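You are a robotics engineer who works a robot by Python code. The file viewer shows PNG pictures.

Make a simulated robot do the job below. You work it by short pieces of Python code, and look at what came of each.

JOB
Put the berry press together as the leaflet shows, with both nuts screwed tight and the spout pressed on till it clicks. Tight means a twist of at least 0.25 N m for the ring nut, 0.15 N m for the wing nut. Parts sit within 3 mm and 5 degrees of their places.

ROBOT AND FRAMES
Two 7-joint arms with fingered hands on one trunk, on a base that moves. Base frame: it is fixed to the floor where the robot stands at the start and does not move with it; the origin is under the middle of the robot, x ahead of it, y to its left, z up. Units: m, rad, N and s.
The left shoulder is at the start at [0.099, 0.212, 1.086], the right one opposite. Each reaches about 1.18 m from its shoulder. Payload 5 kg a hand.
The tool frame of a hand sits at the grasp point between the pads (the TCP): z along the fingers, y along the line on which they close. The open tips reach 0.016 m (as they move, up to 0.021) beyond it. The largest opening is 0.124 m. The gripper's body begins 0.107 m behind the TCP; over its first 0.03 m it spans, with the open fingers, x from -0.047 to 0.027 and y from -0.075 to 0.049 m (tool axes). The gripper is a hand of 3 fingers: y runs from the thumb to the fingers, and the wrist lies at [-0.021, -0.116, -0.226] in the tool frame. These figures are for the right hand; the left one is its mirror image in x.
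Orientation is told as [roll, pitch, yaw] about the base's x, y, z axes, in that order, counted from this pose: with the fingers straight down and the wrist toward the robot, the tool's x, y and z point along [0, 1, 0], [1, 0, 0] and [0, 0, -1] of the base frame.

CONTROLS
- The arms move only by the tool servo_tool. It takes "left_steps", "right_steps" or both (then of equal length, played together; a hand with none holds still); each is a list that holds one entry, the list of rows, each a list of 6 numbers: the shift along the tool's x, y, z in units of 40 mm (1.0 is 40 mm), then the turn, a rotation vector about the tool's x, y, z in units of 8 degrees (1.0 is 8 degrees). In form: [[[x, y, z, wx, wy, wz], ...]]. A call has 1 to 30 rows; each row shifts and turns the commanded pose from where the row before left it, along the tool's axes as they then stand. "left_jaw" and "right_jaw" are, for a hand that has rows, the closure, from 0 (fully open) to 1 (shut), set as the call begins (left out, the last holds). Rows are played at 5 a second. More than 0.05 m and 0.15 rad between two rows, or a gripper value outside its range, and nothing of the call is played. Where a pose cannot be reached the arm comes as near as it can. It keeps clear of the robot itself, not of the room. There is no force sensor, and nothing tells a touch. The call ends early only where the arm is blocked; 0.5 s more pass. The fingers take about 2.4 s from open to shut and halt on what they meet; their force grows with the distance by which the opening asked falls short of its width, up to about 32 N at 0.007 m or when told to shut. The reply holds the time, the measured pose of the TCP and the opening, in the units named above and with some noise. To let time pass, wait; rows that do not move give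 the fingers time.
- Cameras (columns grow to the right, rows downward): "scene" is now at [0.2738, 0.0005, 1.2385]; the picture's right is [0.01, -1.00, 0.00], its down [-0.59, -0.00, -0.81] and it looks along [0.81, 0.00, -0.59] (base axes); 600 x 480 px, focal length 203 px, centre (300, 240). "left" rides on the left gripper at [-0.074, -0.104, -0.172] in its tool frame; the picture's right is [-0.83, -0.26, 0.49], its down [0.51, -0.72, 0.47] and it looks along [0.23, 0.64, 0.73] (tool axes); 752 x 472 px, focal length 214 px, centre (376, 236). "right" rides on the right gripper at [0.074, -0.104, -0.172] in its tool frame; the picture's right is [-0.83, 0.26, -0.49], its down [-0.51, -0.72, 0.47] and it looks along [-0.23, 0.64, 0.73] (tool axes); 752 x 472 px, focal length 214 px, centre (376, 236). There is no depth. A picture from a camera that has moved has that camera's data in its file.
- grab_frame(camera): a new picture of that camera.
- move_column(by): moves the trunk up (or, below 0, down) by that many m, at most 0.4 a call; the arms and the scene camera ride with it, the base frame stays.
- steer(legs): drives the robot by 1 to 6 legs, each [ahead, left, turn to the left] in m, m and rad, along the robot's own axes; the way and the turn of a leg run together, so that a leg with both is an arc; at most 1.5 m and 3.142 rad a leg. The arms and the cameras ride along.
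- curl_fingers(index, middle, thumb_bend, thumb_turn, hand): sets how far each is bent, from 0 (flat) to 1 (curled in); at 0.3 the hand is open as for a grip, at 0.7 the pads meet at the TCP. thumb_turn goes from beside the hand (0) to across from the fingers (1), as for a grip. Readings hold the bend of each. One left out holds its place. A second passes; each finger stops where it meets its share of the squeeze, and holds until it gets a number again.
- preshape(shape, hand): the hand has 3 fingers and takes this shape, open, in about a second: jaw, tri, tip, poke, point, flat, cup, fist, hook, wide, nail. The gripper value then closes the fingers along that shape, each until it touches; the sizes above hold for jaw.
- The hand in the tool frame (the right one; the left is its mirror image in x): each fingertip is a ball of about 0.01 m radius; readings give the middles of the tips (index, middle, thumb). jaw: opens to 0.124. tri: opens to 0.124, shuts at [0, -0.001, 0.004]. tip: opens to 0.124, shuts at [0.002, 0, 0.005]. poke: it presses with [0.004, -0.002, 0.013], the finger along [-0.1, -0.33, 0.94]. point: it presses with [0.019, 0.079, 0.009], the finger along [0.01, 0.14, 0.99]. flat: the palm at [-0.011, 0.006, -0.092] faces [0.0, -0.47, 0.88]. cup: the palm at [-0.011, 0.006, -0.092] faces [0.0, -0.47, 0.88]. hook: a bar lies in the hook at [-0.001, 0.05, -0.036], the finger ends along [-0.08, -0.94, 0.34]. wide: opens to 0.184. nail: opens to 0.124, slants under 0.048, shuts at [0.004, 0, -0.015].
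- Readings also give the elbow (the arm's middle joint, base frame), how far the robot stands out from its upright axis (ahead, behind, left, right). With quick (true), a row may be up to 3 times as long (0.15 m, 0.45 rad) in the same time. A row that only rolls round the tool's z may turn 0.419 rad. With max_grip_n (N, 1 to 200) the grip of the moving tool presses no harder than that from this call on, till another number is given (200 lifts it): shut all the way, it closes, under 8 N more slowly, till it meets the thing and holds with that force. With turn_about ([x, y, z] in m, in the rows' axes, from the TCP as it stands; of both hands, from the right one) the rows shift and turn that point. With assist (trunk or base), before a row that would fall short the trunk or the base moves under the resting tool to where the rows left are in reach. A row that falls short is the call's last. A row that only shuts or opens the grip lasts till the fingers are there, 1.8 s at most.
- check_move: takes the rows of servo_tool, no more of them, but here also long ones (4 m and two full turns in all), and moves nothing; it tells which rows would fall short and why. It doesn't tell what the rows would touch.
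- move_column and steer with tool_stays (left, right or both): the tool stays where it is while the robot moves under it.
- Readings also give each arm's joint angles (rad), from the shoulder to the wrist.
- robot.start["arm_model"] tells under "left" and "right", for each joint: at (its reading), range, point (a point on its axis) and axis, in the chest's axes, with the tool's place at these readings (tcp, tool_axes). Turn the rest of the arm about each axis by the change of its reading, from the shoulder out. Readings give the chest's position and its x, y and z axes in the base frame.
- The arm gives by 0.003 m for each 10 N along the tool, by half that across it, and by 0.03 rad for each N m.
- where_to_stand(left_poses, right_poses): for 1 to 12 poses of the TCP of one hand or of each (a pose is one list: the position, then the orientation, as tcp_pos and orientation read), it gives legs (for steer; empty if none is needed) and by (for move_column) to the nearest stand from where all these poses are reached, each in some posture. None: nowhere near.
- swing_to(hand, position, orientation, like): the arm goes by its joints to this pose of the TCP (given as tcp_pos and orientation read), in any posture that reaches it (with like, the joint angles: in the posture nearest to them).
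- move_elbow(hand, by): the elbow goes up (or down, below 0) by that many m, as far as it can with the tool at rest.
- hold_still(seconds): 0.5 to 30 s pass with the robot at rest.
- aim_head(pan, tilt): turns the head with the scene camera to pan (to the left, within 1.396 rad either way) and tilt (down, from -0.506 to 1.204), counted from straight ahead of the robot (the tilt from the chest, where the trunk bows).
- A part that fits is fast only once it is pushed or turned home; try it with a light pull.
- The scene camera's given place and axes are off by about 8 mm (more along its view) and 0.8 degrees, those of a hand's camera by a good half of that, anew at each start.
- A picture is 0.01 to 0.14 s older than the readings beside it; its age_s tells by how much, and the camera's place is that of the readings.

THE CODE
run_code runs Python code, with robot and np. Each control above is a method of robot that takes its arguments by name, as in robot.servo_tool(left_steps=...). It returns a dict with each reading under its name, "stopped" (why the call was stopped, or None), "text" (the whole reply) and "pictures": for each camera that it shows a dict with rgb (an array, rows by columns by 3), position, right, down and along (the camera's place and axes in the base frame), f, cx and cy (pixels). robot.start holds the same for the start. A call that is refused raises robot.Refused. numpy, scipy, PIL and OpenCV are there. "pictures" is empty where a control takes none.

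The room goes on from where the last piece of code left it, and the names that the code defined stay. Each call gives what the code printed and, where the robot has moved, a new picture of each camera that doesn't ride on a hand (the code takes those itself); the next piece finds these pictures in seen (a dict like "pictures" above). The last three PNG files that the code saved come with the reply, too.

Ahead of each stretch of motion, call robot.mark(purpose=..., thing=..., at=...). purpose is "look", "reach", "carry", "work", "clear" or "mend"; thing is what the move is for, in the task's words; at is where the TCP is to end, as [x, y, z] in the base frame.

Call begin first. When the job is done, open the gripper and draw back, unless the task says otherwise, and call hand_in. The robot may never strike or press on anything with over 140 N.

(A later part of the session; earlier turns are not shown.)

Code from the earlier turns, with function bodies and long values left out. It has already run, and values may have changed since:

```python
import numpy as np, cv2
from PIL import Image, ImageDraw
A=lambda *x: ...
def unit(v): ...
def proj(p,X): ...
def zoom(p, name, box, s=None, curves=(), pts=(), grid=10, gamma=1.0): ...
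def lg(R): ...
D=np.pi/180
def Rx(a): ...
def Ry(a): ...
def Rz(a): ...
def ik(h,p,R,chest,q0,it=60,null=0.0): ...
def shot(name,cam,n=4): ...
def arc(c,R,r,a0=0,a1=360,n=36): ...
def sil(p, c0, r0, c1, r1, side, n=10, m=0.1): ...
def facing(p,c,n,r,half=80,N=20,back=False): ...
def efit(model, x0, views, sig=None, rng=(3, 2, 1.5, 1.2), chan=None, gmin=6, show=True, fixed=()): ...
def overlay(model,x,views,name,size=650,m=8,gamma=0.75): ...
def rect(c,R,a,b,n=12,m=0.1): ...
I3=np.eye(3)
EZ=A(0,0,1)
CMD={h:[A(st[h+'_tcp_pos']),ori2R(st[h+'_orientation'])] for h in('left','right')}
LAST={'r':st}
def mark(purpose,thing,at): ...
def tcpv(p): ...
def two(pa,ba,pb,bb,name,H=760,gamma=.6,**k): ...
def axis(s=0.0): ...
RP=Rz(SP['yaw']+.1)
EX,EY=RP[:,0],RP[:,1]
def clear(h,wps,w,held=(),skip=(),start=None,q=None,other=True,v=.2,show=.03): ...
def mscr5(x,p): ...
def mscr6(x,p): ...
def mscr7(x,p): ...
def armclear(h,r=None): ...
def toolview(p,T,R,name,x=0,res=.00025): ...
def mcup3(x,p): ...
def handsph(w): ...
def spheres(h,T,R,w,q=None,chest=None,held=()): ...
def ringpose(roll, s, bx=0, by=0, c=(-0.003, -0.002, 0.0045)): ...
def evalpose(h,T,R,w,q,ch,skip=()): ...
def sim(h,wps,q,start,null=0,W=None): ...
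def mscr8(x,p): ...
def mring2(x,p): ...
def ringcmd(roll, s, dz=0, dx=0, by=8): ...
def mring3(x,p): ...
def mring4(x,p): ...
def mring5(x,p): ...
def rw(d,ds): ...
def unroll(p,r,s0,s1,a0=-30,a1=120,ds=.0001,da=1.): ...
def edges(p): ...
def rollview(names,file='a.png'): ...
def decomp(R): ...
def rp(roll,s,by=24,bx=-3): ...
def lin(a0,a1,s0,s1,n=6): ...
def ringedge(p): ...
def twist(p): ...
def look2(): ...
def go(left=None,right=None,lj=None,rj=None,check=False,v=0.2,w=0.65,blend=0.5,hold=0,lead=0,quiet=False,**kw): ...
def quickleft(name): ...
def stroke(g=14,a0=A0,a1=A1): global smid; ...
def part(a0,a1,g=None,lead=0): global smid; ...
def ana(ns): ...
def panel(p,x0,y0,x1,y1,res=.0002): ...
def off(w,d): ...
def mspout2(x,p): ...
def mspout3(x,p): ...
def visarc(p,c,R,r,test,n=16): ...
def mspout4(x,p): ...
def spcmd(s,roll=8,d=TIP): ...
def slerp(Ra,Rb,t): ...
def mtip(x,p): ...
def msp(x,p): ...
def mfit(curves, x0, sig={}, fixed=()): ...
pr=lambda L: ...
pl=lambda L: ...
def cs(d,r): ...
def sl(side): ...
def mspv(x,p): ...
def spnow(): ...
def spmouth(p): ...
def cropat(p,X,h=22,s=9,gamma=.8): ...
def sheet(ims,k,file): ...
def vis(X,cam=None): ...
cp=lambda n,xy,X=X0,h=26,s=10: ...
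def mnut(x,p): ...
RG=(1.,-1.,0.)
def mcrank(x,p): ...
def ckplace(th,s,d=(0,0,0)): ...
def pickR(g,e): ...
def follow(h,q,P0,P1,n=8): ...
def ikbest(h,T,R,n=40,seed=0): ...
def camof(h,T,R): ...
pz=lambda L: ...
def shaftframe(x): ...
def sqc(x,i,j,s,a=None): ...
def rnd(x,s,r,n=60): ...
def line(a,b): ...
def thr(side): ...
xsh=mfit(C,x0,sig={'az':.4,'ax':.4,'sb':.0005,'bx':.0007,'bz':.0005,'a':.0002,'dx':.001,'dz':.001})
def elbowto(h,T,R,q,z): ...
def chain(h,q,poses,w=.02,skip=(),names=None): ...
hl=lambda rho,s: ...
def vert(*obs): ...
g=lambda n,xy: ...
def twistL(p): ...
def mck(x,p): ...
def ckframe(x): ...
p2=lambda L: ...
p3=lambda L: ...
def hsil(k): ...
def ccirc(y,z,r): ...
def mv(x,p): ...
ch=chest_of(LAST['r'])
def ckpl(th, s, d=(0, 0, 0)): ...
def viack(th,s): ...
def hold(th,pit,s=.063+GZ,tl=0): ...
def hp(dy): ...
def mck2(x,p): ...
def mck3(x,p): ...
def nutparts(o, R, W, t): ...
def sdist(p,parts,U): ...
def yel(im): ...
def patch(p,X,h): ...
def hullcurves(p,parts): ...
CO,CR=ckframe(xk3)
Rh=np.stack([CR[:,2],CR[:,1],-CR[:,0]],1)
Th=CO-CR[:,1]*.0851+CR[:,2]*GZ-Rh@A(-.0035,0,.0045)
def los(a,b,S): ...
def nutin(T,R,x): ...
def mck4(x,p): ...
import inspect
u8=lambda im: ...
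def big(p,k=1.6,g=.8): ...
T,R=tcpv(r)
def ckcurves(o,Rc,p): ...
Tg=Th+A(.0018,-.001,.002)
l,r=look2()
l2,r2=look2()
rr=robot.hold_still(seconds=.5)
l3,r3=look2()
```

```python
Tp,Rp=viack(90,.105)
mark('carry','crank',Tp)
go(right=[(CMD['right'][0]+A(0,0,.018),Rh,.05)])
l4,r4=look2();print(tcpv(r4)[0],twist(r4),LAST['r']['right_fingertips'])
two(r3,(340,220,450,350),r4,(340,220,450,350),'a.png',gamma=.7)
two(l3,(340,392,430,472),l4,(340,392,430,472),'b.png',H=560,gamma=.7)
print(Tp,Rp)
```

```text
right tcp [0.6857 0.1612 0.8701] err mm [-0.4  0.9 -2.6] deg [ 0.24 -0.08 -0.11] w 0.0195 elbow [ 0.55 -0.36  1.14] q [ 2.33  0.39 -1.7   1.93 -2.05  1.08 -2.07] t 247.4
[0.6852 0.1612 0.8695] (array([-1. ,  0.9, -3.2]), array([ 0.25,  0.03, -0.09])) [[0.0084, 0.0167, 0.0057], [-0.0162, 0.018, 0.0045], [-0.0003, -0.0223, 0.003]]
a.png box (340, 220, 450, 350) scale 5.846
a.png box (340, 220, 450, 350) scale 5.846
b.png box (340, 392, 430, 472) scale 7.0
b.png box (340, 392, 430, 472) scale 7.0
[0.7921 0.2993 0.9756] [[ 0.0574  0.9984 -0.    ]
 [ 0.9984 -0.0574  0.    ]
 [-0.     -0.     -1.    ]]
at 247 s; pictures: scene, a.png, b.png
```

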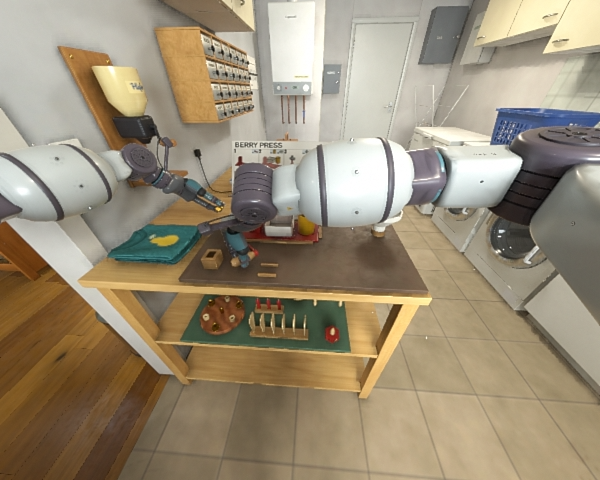

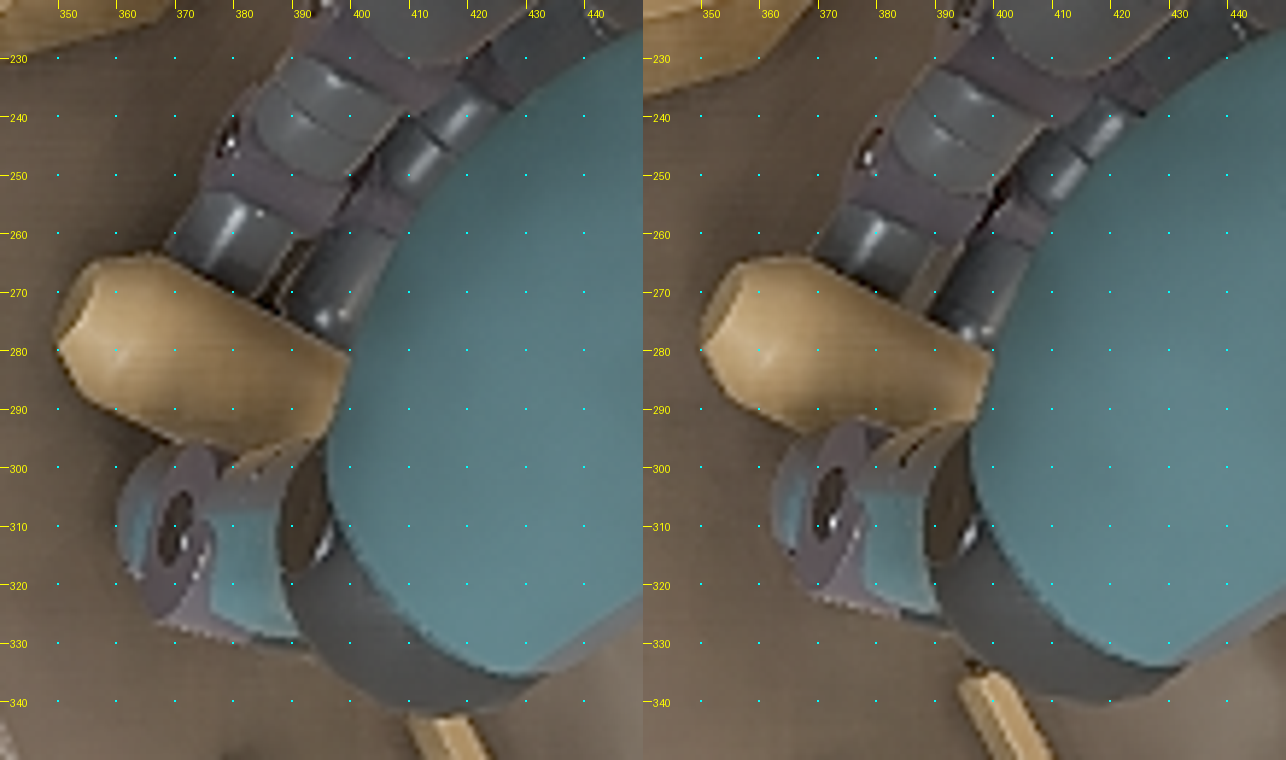

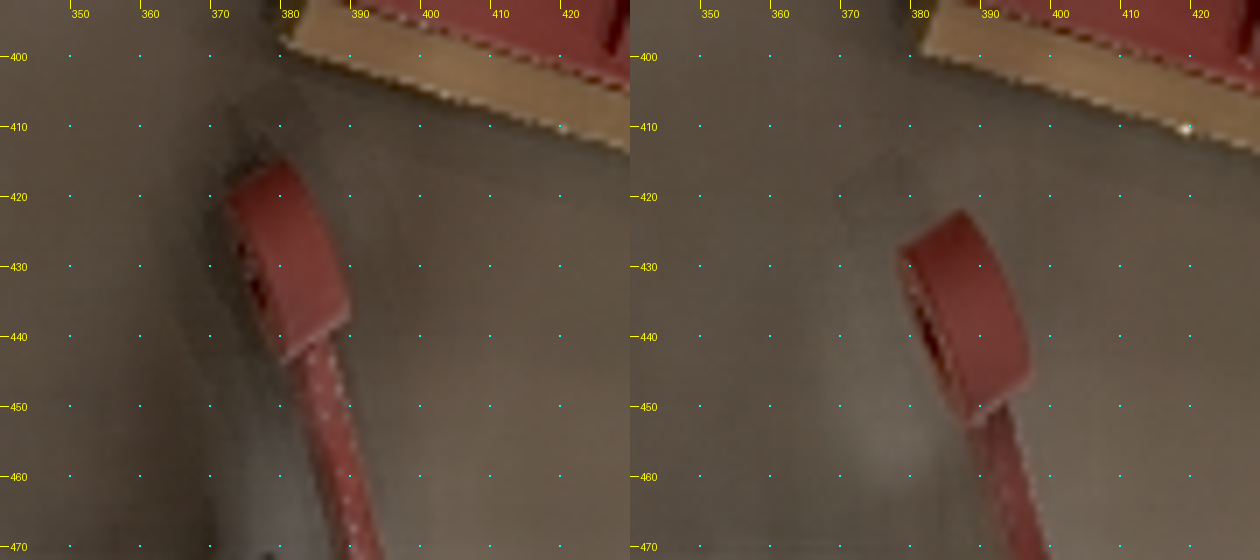

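```python
import re
T4,R4=tcpv(r4)
# crank in hand, first guess
def ckin(T,R,x):
    # (x,y,z): point on the handle axis at z_c=.0375 in the tool frame
    Rc=R@Rz(x['rz'])@Ry(x['ry'])@Rx(x['rx'])@(Rh.T@CR)
    return T+R@A(x['x'],x['y'],x['z'])-Rc[:,2]*.0375+Rc[:,1]*.0851,Rc
xc=dict(x=0.,y=-.002,z=.004,rx=0.,ry=0.,rz=-3.)
def mci(x,p):
    rp=PAIR[p['name']];o,R=ckin(*tcpv(rp),x);a=o-R[:,1]*.0851
    if p['cam']=='left': return [(facing(p,o-R[:,2]*.012,R[:,2],.0119,60,10,back=False),RG),(facing(p,o,R[:,2],.0119,60,10),RG)]+[(sil(p,o,.0119,o-R[:,2]*.012,.0119,k,5),RG) for k in(1,-1)]
    return [(sil(p,a+R[:,2]*.025,.0125,a+R[:,2]*.052,.0125,k,10),None) for k in(1,-1)]+[(facing(p,a+R[:,2]*.0656,R[:,2],.0081,70,10,back=True),None)]
PAIR={l4['name']:r4,r4['name']:r4}
overlay(mci,xc,[l4,r4],'a.png')
held=[((-.043,.083,.004),.014),((-.043,.04,.004),.008),((.02,0,.004),.013),((-.03,0,.004),.013)]
W1=(A(.700,.205,.935),slerp(Rh,Rp,.15));W2=(Tp+RP@A(-.03,.0,0),slerp(Rh,Rp,.9))
clear('right',[W1,W2,(Tp,Rp)],.025,held=held,skip=('crank',),show=.05)
q=A(LAST['r']['right_joint angles'])
chain('right',q,[tuple(CMD['right']),W1,W2,(Tp,Rp),viack(90,.061)],w=.025,skip=('crank',))
```

```text
held-shaft 6@39; held-table 18@0; index-table 21@0; middle-table 21@0; thumb-table 22@0; held-rails 22@0; index-block 27@8; held-block 28@9; held-barrel 29@23; thumb-rails 30@0; held-other thumb 36@39; cam-other arm 36@39; middle-block 43@10; held-column 48@16; middle-rails 49@0 | ik 0.000 [ 2.46 -0.07 -1.66  1.32 -1.94  1.46 -1.66] elbow [ 0.56 -0.14  1.21]
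   0 [ 2.41  0.28 -1.65  1.83 -1.96  1.19 -2.  ] 0.0 index-block 49 middle-block 54 thumb-block 60 index-table 83 [ 0.56 -0.31  1.18]
   1 [ 2.47 -0.04 -1.65  1.43 -1.93  1.45 -1.65] 0.0 middle-shaft 77 middle-barrel 85 thumb-block 96 index-shaft 100 [ 0.56 -0.16  1.21]
   2 [ 2.47 -0.07 -1.66  1.33 -1.93  1.46 -1.65] 0.0 middle-shaft 55 middle-barrel 70 index-shaft 79 index-barrel 97 [ 0.56 -0.14  1.21]
   3 [ 2.47  0.03 -1.66  1.44 -1.94  1.46 -1.64] 0.0 middle-barrel 31 middle-shaft 35 index-shaft 48 index-barrel 56 [ 0.56 -0.19  1.21]
at 247 s; pictures: a.png
```

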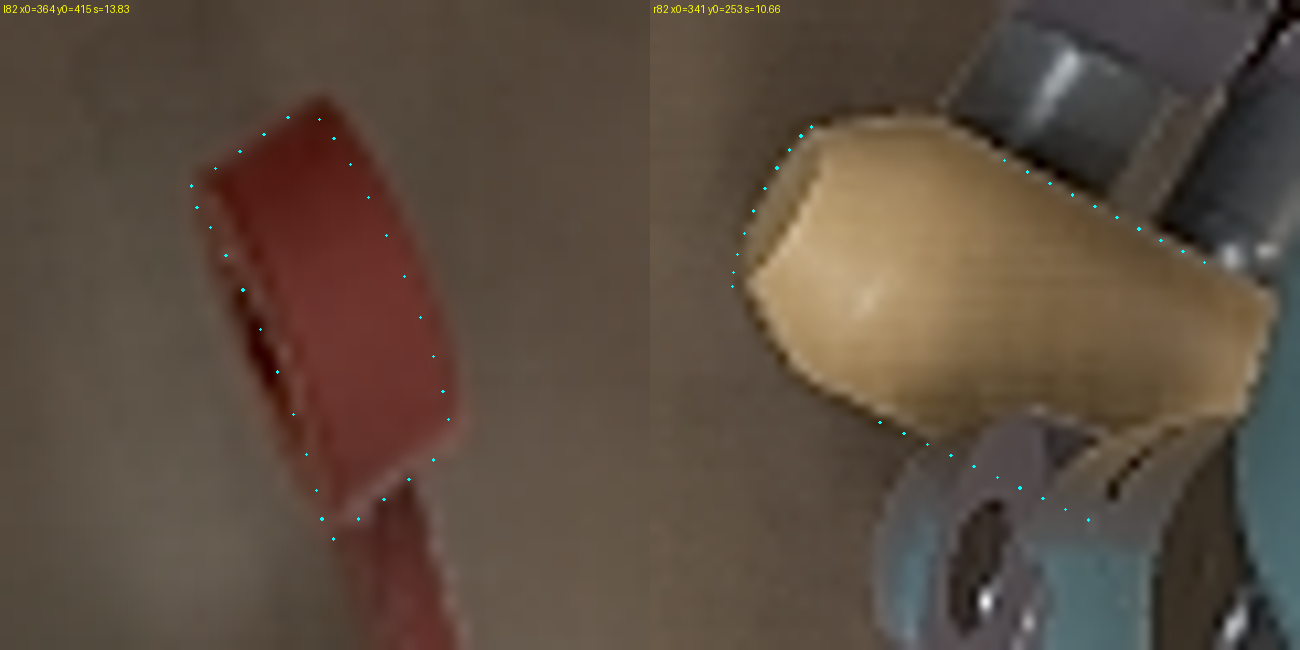

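```python
def viain(th,s,x,d=(0,0,0)):
    c,Rc=ckpl(th,s,d);o,Ro_=ckin(np.zeros(3),I3,x);R=Rc@Ro_.T;return c-R@o,R
xc.update(x=-.001,y=-.0015)
Tp,Rp=viain(90,.103,xc);Tp=Tp+A(.001,-.001,.003)
W1=(A(.700,.205,.935),slerp(Rh,Rp,.15));W2=(Tp+RP@A(-.03,.003,0),slerp(Rh,Rp,.9))
mark('carry','crank',Tp)
go(right=[W1+(.15,),W2+(.15,),(Tp,Rp,.07)])
l,r=look2();print(twist(r),twistL(l),LAST['r']['right_fingertips'])
PAIR[l['name']]=r;PAIR[r['name']]=r
overlay(mci,xc,[l,r],'a.png')
Image.fromarray(np.vstack([big(l),big(r)])).save('b.png')
```

```text
right tcp [0.7932 0.2981 0.9752] err mm [-1.4  0.9 -2.9] deg [ 0.09 -0.37 -0.08] w 0.0195 elbow [ 0.56 -0.13  1.19] q [ 2.44 -0.08 -1.62  1.32 -1.98  1.52 -1.62] t 250.4
(array([-1. ,  0.9, -3.3]), array([ 0.14, -0.35, -0.05])) (array([-0.2,  1.1, -2.3]), array([ 0.18, -0.17,  0.01])) [[0.0081, 0.0163, 0.0053], [-0.0162, 0.018, 0.0045], [-0.0003, -0.0223, 0.003]]
at 250 s; pictures: scene, a.png, b.png
```

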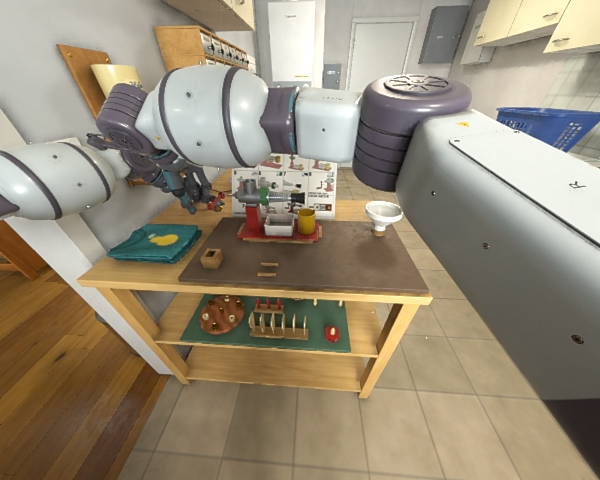

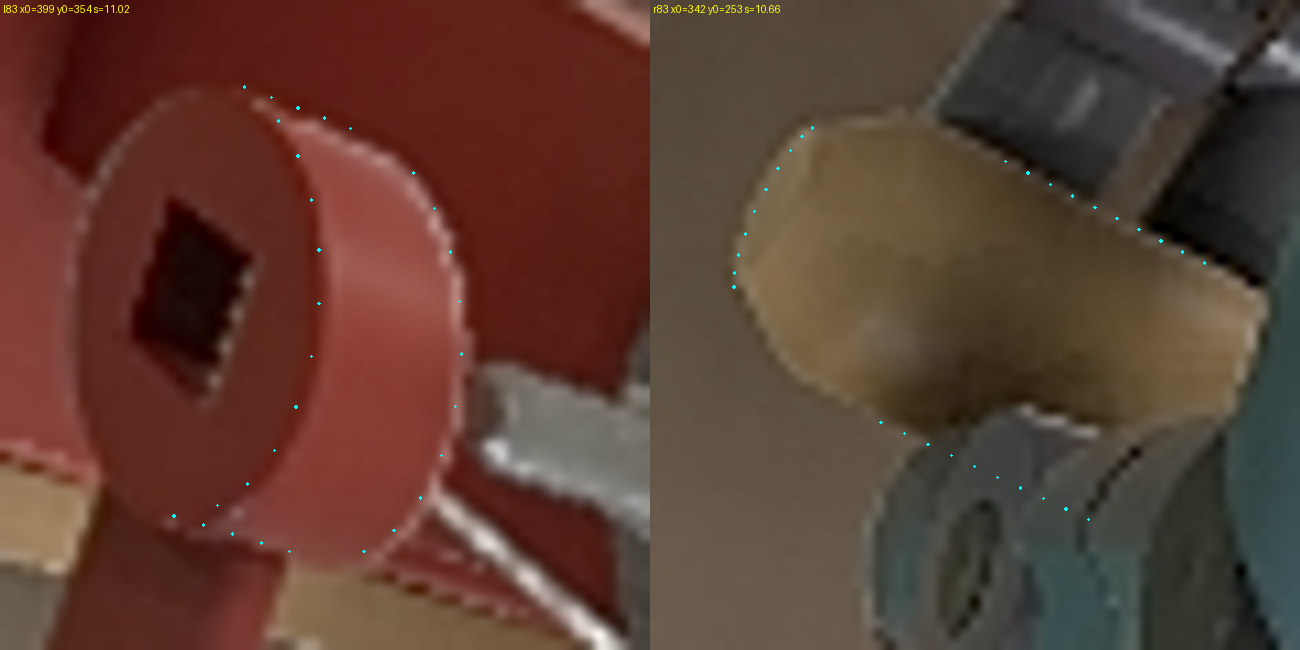

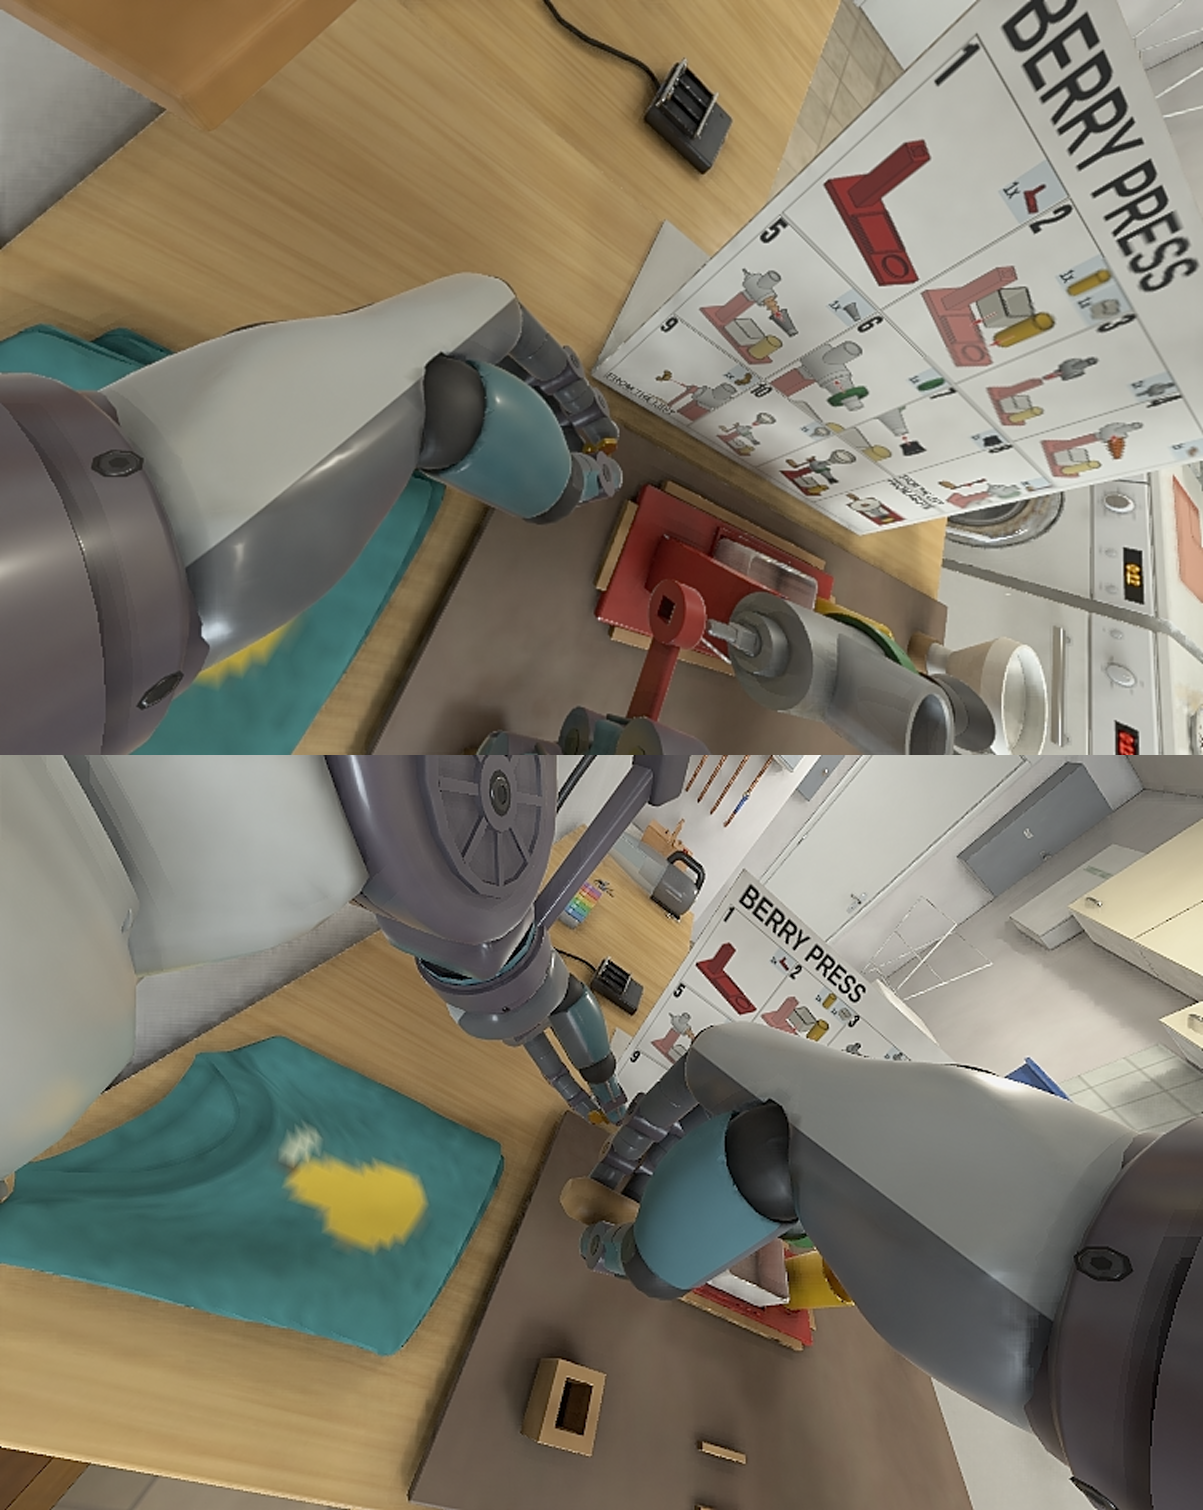

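```python
l83_,r83_=l,r
def mci(x,p):
    rp=PAIR[p['name']];o,R=ckin(*tcpv(rp),x);a=o-R[:,1]*.0851;n=R[:,2];hr=x.get('hr',.012);ht=x.get('ht',.012);sq=x.get('sq',.00435)
    if p['cam']=='left':
        cs=[(facing(p,o-n*ht,n,hr,60,12),None)]+[(sil(p,o,hr,o-n*ht,hr,k,5,.2),None) for k in(1,-1)]
        if p['name']=='l82': return cs+[(facing(p,o,n,hr,60,10,back=True),RG)]
        return cs+[(facing(p,o,n,hr,60,12),None),(facing(p,o,n,hr,50,12,back=True),None)]+[(c,None) for c in rect(o,R,sq,sq,5,.2)]
    return [(sil(p,a+n*.025,.0125,a+n*.052,.0125,1,10),None),(sil(p,a+n*.048,.0125,a+n*.054,.0125,-1,4),None),(facing(p,a+n*.0656,n,.0081,70,10,back=True),None)]
x0={**xc,'hr':.012,'ht':.012,'sq':.00435}
x1=efit(mci,x0,[l4,l,r4,r],sig=dict(x=.002,y=.002,z=.002,rx=3,ry=3,rz=3,hr=.0003,ht=.0005,sq=.0003),rng=(2,1.5,1.2))
overlay(mci,x1,[l4,l,r4,r],'a.png',size=600)
o,Rc=ckin(*tcpv(r),x1);print(np.round((o-axis(0))@RP*1000,1),np.round(lg(Rc@ckpl(90,0)[1].T)@RP/D,2),np.round(unit(o-l['position'])@RP,2))
sc=shot('s83','scene')
print(xsh)
Image.fromarray(np.hstack([cropat(sc,axis(.08),h=25,s=14),cropat(l,axis(.08),h=35,s=10)])).save('b.png')
```

```text
x=-0.0005(0.0001) y=-0.0015(0.0001) z=0.0035(0.0001) rx=0.4880(0.2504) ry=-0.4147(0.4165) rz=-2.2896(0.0904) hr=0.0120(0.0001) ht=0.0121(0.0001) sq=0.0043(0.0001) | n 152 med 0.14
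[ -0.3 102.4   0.1] [-0.27  0.14 -0.76] [-0.19 -0.66 -0.73]
{'dx': np.float64(0.00040631797462031317), 'dz': np.float64(0.0002991321643836407), 'phi': np.float64(0.6710434281869861), 'a': np.float64(0.0038427810121856305), 's0': np.float64(0.05016015200582167), 's1': np.float64(0.05868030339564958), 'rt': np.float64(0.0028656293798199725), 'st': np.float64(0.076811058785058), 'rtip': np.float64(0.001938140142177704), 'az': np.float64(-0.695978780811856), 'ax': np.float64(0.23613700122377476), 'sb': np.float64(0.048782310433945084), 'bx': np.float64(-4.081376671386629e-05), 'bz': np.float64(0.0008358832751672214), 'rh': np.float64(0.006815290875173297)}
at 250 s; pictures: a.png, b.png
```

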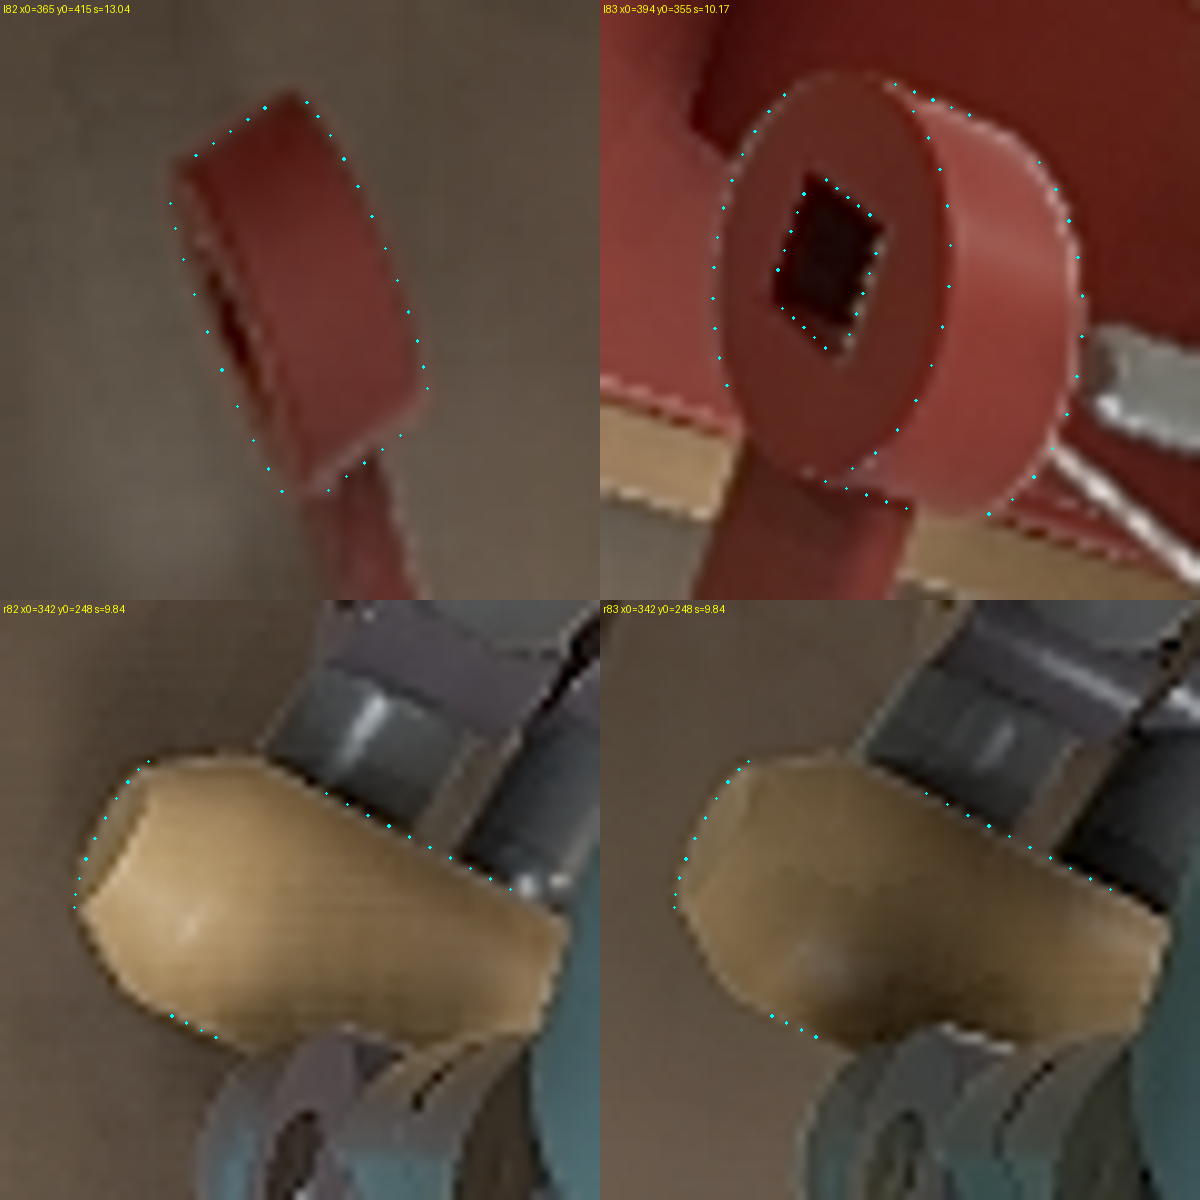

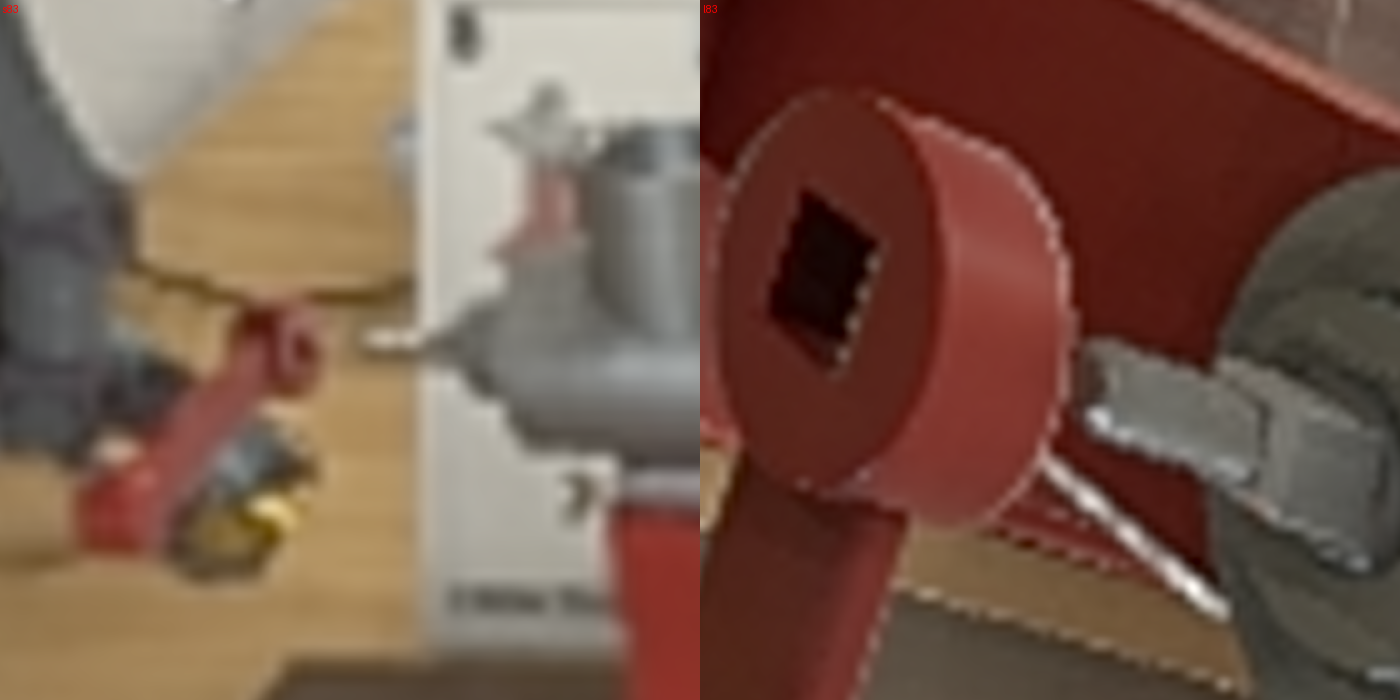

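```python
xc=x1
Tn=CMD['right'][0]+RP@A(.0007,-.0272,.0003)
mark('carry','crank',Tn-EY*.014)
go(right=[(Tn,None,.04)],blend=.3)
l,r=look2();print(twist(r));PAIR[l['name']]=r;PAIR[r['name']]=r
def hubat(r,x=None):
    o,Rc=ckin(*tcpv(r),x or xc);return np.round((o-axis(0))@RP*1000,1),np.round(lg(Rc@ckpl(90,0)[1].T)@RP/D,2)
print(hubat(r))
overlay(mci,xc,[l,r],'a.png',size=700,m=14)
```

```text
right tcp [0.7925 0.2712 0.9753] err mm [-1.2  1.2 -3. ] deg [0.24 0.02 0.05] w 0.0195 elbow [ 0.56 -0.17  1.2 ] q [ 2.44 -0.02 -1.62  1.38 -1.97  1.52 -1.62] t 251.7
(array([-0.9,  1.3, -3. ]), array([0.22, 0.  , 0.06]))
(array([ 0.6, 75.7,  0.1]), array([-0.19,  0.49, -0.65]))
at 252 s; pictures: scene, a.png
```

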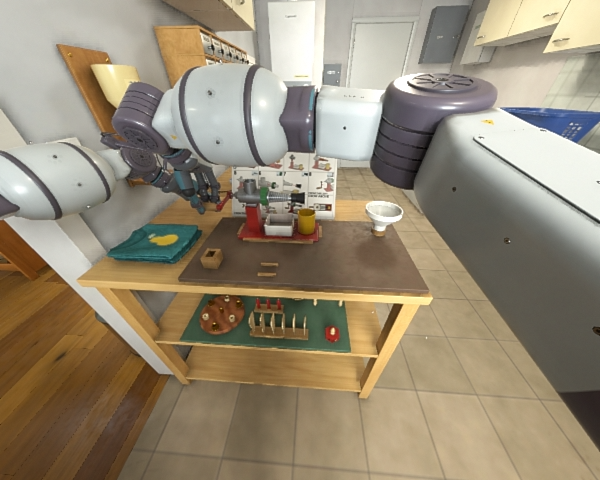

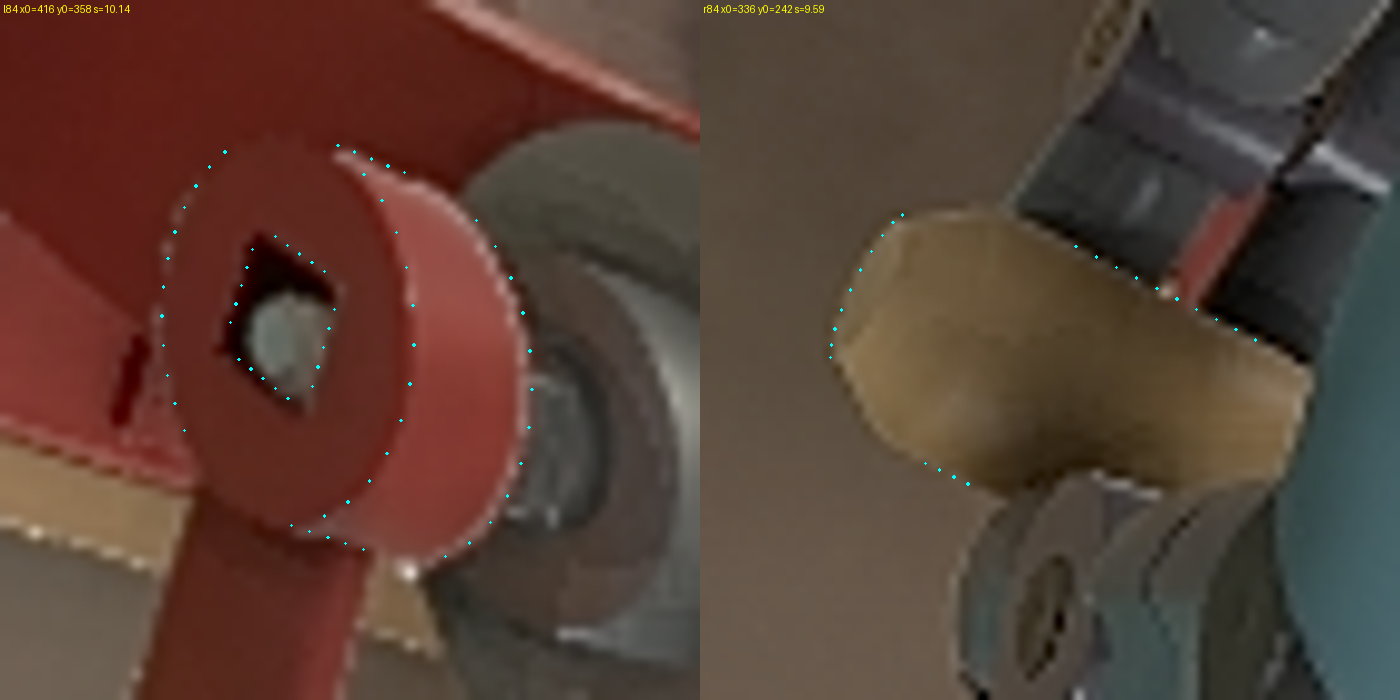

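```python
def shaftpt(s,x=xsh): return axis(s)+RP@A(x['dx'],0,x['dz'])
Rs=np.stack([EX,EZ,-EY],1)
o,Rc=ckin(*tcpv(r),xc)
def sv(p,box,name,extra=[]):
    cs=[arc(shaftpt(.0768),Rs,.0019),arc(shaftpt(.0755),Rs,.0029),np.vstack(rect(shaftpt(.0587),Rs,.00385,.00385,3,0)),np.vstack(rect(shaftpt(.0502),Rs,.00385,.00385,3,0))]+extra
    return zoom(p,name,box,s=18,curves=cs,gamma=.8,grid=5)
a=sv(l83_,(432,378,482,418),'a.png')
b=sv(l,(432,378,482,418),'a.png',[np.vstack(rect(o,Rc,.00435,.00435,3,0))])
Image.fromarray(np.hstack([a,b])).save('a.png')
print(proj(l,shaftpt(.0768)),proj(l,shaftpt(.0768)+EX*.001)-proj(l,shaftpt(.0768)),proj(l,shaftpt(.0768)+EZ*.001)-proj(l,shaftpt(.0768)),proj(l,shaftpt(.0778))-proj(l,shaftpt(.0768)))
```

```text
a.png box (432, 378, 482, 418) scale 18
a.png box (432, 378, 482, 418) scale 18
[442.7843 388.9548] [ 0.4205 -1.4403] [0.9449 0.7337] [-0.962  -0.3401]
at 252 s; pictures: a.png
```

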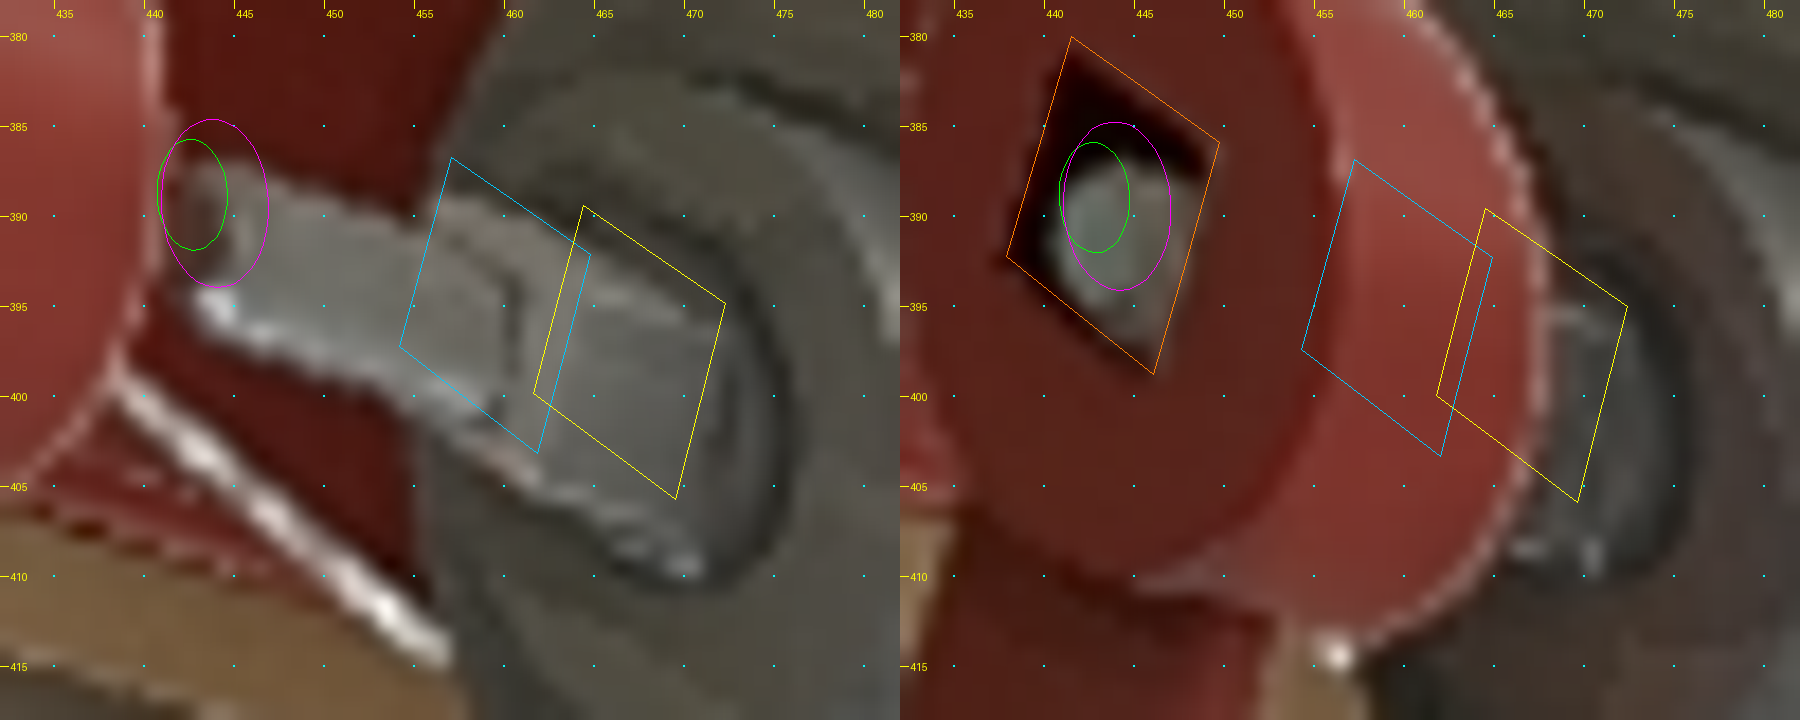

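```python
Tn=CMD['right'][0]+RP@A(-.0014,-.001,.0005);Ts=Tn-EY*.0135
mark('carry','crank',Ts)
go(right=[(Tn,None,.01),(Ts,None,.025)],blend=.2)
l,r=look2();print(twist(r));PAIR[l['name']]=r;PAIR[r['name']]=r
print(hubat(r))
overlay(mci,xc,[l,r],'a.png',size=700,m=14)
sc=shot('s85','scene')
Image.fromarray(np.hstack([cropat(sc,axis(.06),h=25,s=14),cropat(l,axis(.06),h=35,s=10)])).save('b.png')
```

```text
right tcp [0.7914 0.2582 0.9757] err mm [-0.1  2.6 -3.2] deg [ 0.17 -0.    0.04] w 0.0192 elbow [ 0.57 -0.18  1.19] q [ 2.42  0.01 -1.61  1.42 -1.99  1.53 -1.62] t 253.2
(array([-0.5,  1.9, -3.3]), array([ 0.14,  0.02, -0.04]))
(array([-0.6, 61.6,  0.4]), array([-0.27,  0.51, -0.75]))
at 253 s; pictures: scene, a.png, b.png
```

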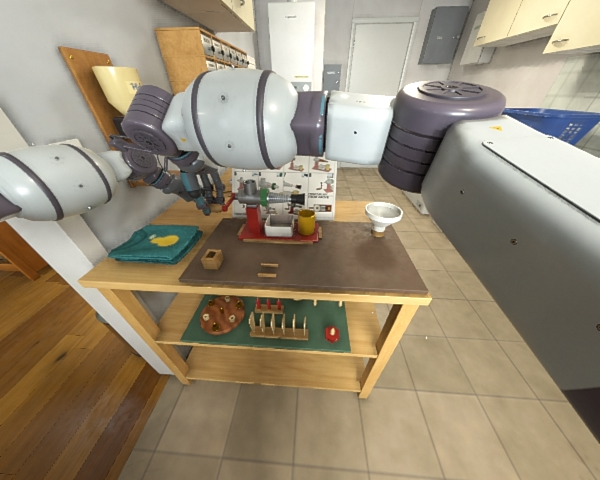

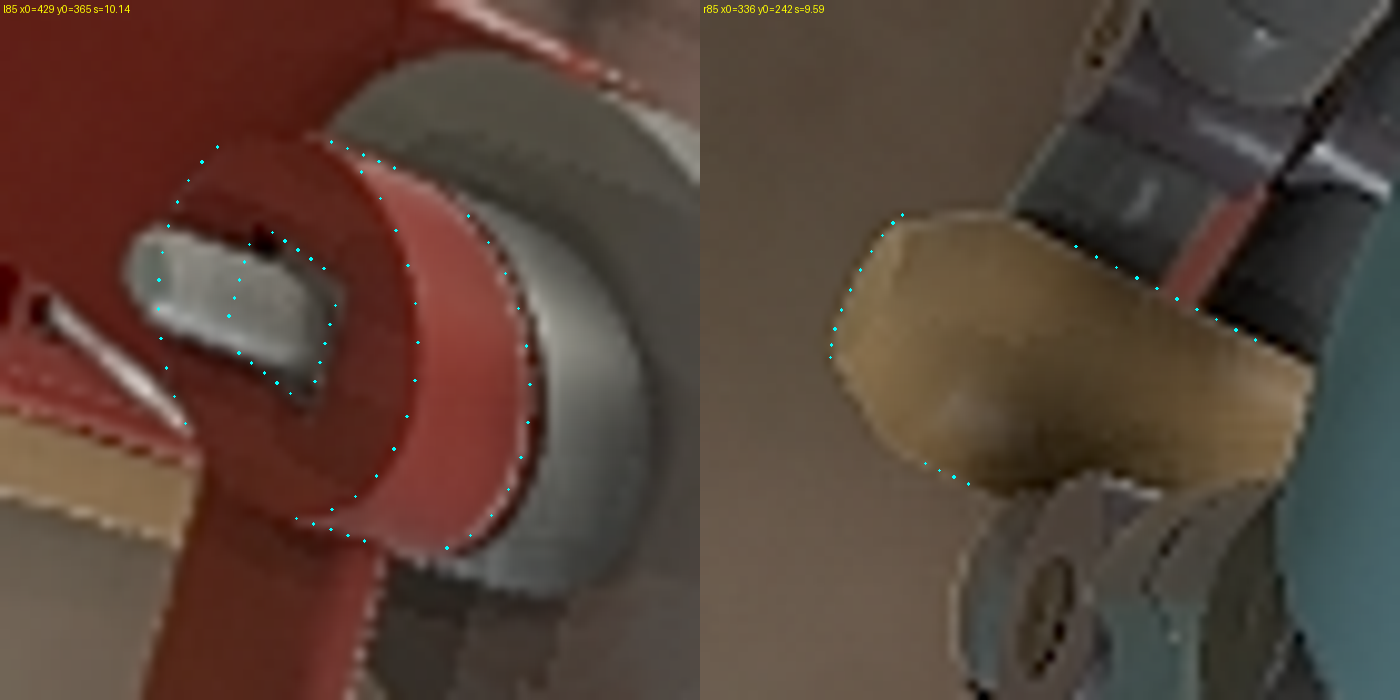

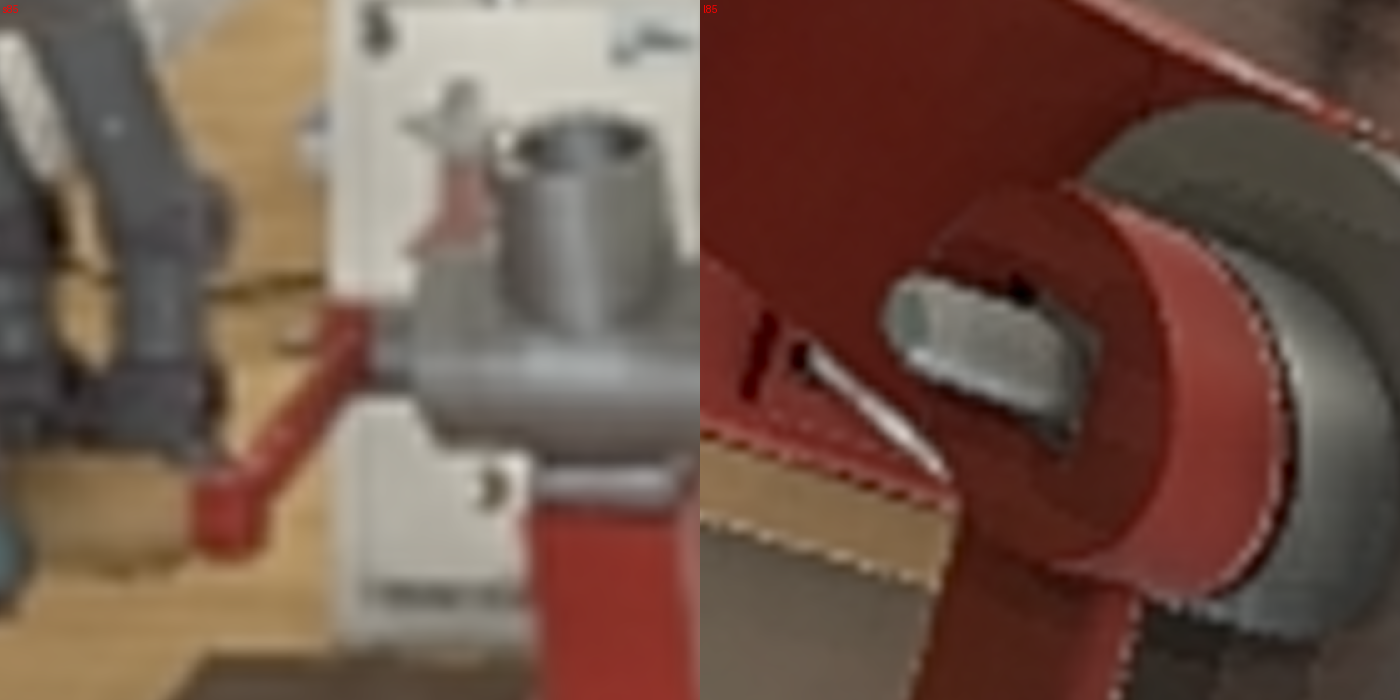

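```python
qL=A(LAST['r']['left_joint angles']);qR=A(LAST['r']['right_joint angles'])
print(LAST['r']['chest position'],ch)
for h in('left','right'): print([j['range'] for j in robot.start['arm_model'][h]['joints']] if 'joints' in robot.start['arm_model'][h] else robot.start['arm_model'][h])
print('from now down:')
q=follow('left',qL,tuple(CMD['left']),hl(-90,.09))
q90=q.copy()
chain('left',q,[hl(r_,.08) for r_ in(-90,-105,-120,-135,-150,-165,-180,-195,-210)],w=.02,skip=('crank','shaft','barrel'),names=[-105,-120,-135,-150,-165,-180,-195,-210])
chain('left',q90,[hl(r_,.08) for r_ in(-90,-60,-30,-15,0,10,20,30)],w=.02,skip=('crank','shaft','barrel'),names=[-60,-30,-15,0,10,20,30])
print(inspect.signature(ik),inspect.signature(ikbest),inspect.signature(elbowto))
```

```text
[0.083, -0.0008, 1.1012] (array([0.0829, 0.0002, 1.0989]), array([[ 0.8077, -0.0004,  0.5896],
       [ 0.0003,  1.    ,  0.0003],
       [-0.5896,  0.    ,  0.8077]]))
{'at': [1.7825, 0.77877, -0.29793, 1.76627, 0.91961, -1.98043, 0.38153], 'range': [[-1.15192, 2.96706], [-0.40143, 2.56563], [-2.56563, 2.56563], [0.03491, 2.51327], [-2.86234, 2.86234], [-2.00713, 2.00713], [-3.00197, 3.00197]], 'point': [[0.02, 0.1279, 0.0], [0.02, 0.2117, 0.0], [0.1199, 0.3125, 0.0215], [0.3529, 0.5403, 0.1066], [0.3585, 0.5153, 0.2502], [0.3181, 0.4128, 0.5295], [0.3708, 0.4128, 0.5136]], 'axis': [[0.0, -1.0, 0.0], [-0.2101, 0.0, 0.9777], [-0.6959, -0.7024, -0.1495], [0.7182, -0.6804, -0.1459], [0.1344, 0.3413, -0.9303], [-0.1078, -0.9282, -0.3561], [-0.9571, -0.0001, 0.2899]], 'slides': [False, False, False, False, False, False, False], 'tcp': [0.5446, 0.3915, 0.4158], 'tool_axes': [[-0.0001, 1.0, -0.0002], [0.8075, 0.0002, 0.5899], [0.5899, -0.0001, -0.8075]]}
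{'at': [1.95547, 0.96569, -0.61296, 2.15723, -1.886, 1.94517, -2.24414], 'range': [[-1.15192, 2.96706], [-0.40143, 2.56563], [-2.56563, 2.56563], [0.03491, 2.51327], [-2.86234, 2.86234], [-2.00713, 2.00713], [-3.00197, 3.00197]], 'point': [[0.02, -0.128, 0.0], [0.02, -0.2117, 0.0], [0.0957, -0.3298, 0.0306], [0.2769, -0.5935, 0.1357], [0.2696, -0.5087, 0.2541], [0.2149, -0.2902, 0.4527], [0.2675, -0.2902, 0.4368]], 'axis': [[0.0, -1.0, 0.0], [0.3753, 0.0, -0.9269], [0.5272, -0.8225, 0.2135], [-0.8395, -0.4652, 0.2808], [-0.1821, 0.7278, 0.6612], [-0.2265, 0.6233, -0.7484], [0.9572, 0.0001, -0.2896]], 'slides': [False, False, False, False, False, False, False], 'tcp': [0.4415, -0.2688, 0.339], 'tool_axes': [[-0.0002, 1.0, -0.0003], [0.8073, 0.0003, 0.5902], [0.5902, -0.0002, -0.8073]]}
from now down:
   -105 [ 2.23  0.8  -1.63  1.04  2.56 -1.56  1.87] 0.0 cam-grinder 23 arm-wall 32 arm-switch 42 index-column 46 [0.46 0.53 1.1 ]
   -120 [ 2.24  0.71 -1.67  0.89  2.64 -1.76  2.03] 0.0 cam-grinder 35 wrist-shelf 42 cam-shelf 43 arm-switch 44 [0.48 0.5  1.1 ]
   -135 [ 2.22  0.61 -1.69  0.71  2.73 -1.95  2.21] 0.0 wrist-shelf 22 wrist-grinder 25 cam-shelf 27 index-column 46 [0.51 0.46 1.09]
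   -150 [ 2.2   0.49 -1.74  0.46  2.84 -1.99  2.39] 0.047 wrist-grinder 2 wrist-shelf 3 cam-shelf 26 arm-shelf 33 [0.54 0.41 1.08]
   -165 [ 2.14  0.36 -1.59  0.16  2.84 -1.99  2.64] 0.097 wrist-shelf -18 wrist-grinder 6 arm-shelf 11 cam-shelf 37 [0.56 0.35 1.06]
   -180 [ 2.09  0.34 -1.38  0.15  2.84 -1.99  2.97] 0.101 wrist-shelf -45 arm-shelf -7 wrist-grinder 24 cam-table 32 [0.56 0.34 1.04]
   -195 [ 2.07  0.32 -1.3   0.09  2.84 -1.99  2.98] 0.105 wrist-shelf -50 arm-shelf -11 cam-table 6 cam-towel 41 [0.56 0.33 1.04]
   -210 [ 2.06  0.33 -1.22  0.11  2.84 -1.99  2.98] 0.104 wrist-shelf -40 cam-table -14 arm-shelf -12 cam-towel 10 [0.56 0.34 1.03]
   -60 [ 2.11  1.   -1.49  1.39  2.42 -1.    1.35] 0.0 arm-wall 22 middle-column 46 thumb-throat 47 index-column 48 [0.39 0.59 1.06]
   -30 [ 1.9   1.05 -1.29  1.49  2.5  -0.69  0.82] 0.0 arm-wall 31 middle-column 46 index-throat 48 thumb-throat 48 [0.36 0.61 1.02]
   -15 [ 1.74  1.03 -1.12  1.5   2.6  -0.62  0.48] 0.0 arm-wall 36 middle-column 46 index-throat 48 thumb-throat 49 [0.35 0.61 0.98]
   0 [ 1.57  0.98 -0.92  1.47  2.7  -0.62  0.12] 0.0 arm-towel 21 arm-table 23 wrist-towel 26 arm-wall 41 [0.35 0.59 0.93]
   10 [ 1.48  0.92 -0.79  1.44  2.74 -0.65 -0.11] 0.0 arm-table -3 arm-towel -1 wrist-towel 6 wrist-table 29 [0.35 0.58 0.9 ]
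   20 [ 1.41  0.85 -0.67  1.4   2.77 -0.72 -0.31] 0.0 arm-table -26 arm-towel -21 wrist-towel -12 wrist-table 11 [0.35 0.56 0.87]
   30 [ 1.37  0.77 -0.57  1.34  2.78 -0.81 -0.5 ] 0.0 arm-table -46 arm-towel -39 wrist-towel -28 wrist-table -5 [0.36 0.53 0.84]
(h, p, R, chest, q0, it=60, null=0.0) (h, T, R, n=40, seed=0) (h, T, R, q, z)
at 253 s; pictures: none, as the robot has not moved
```

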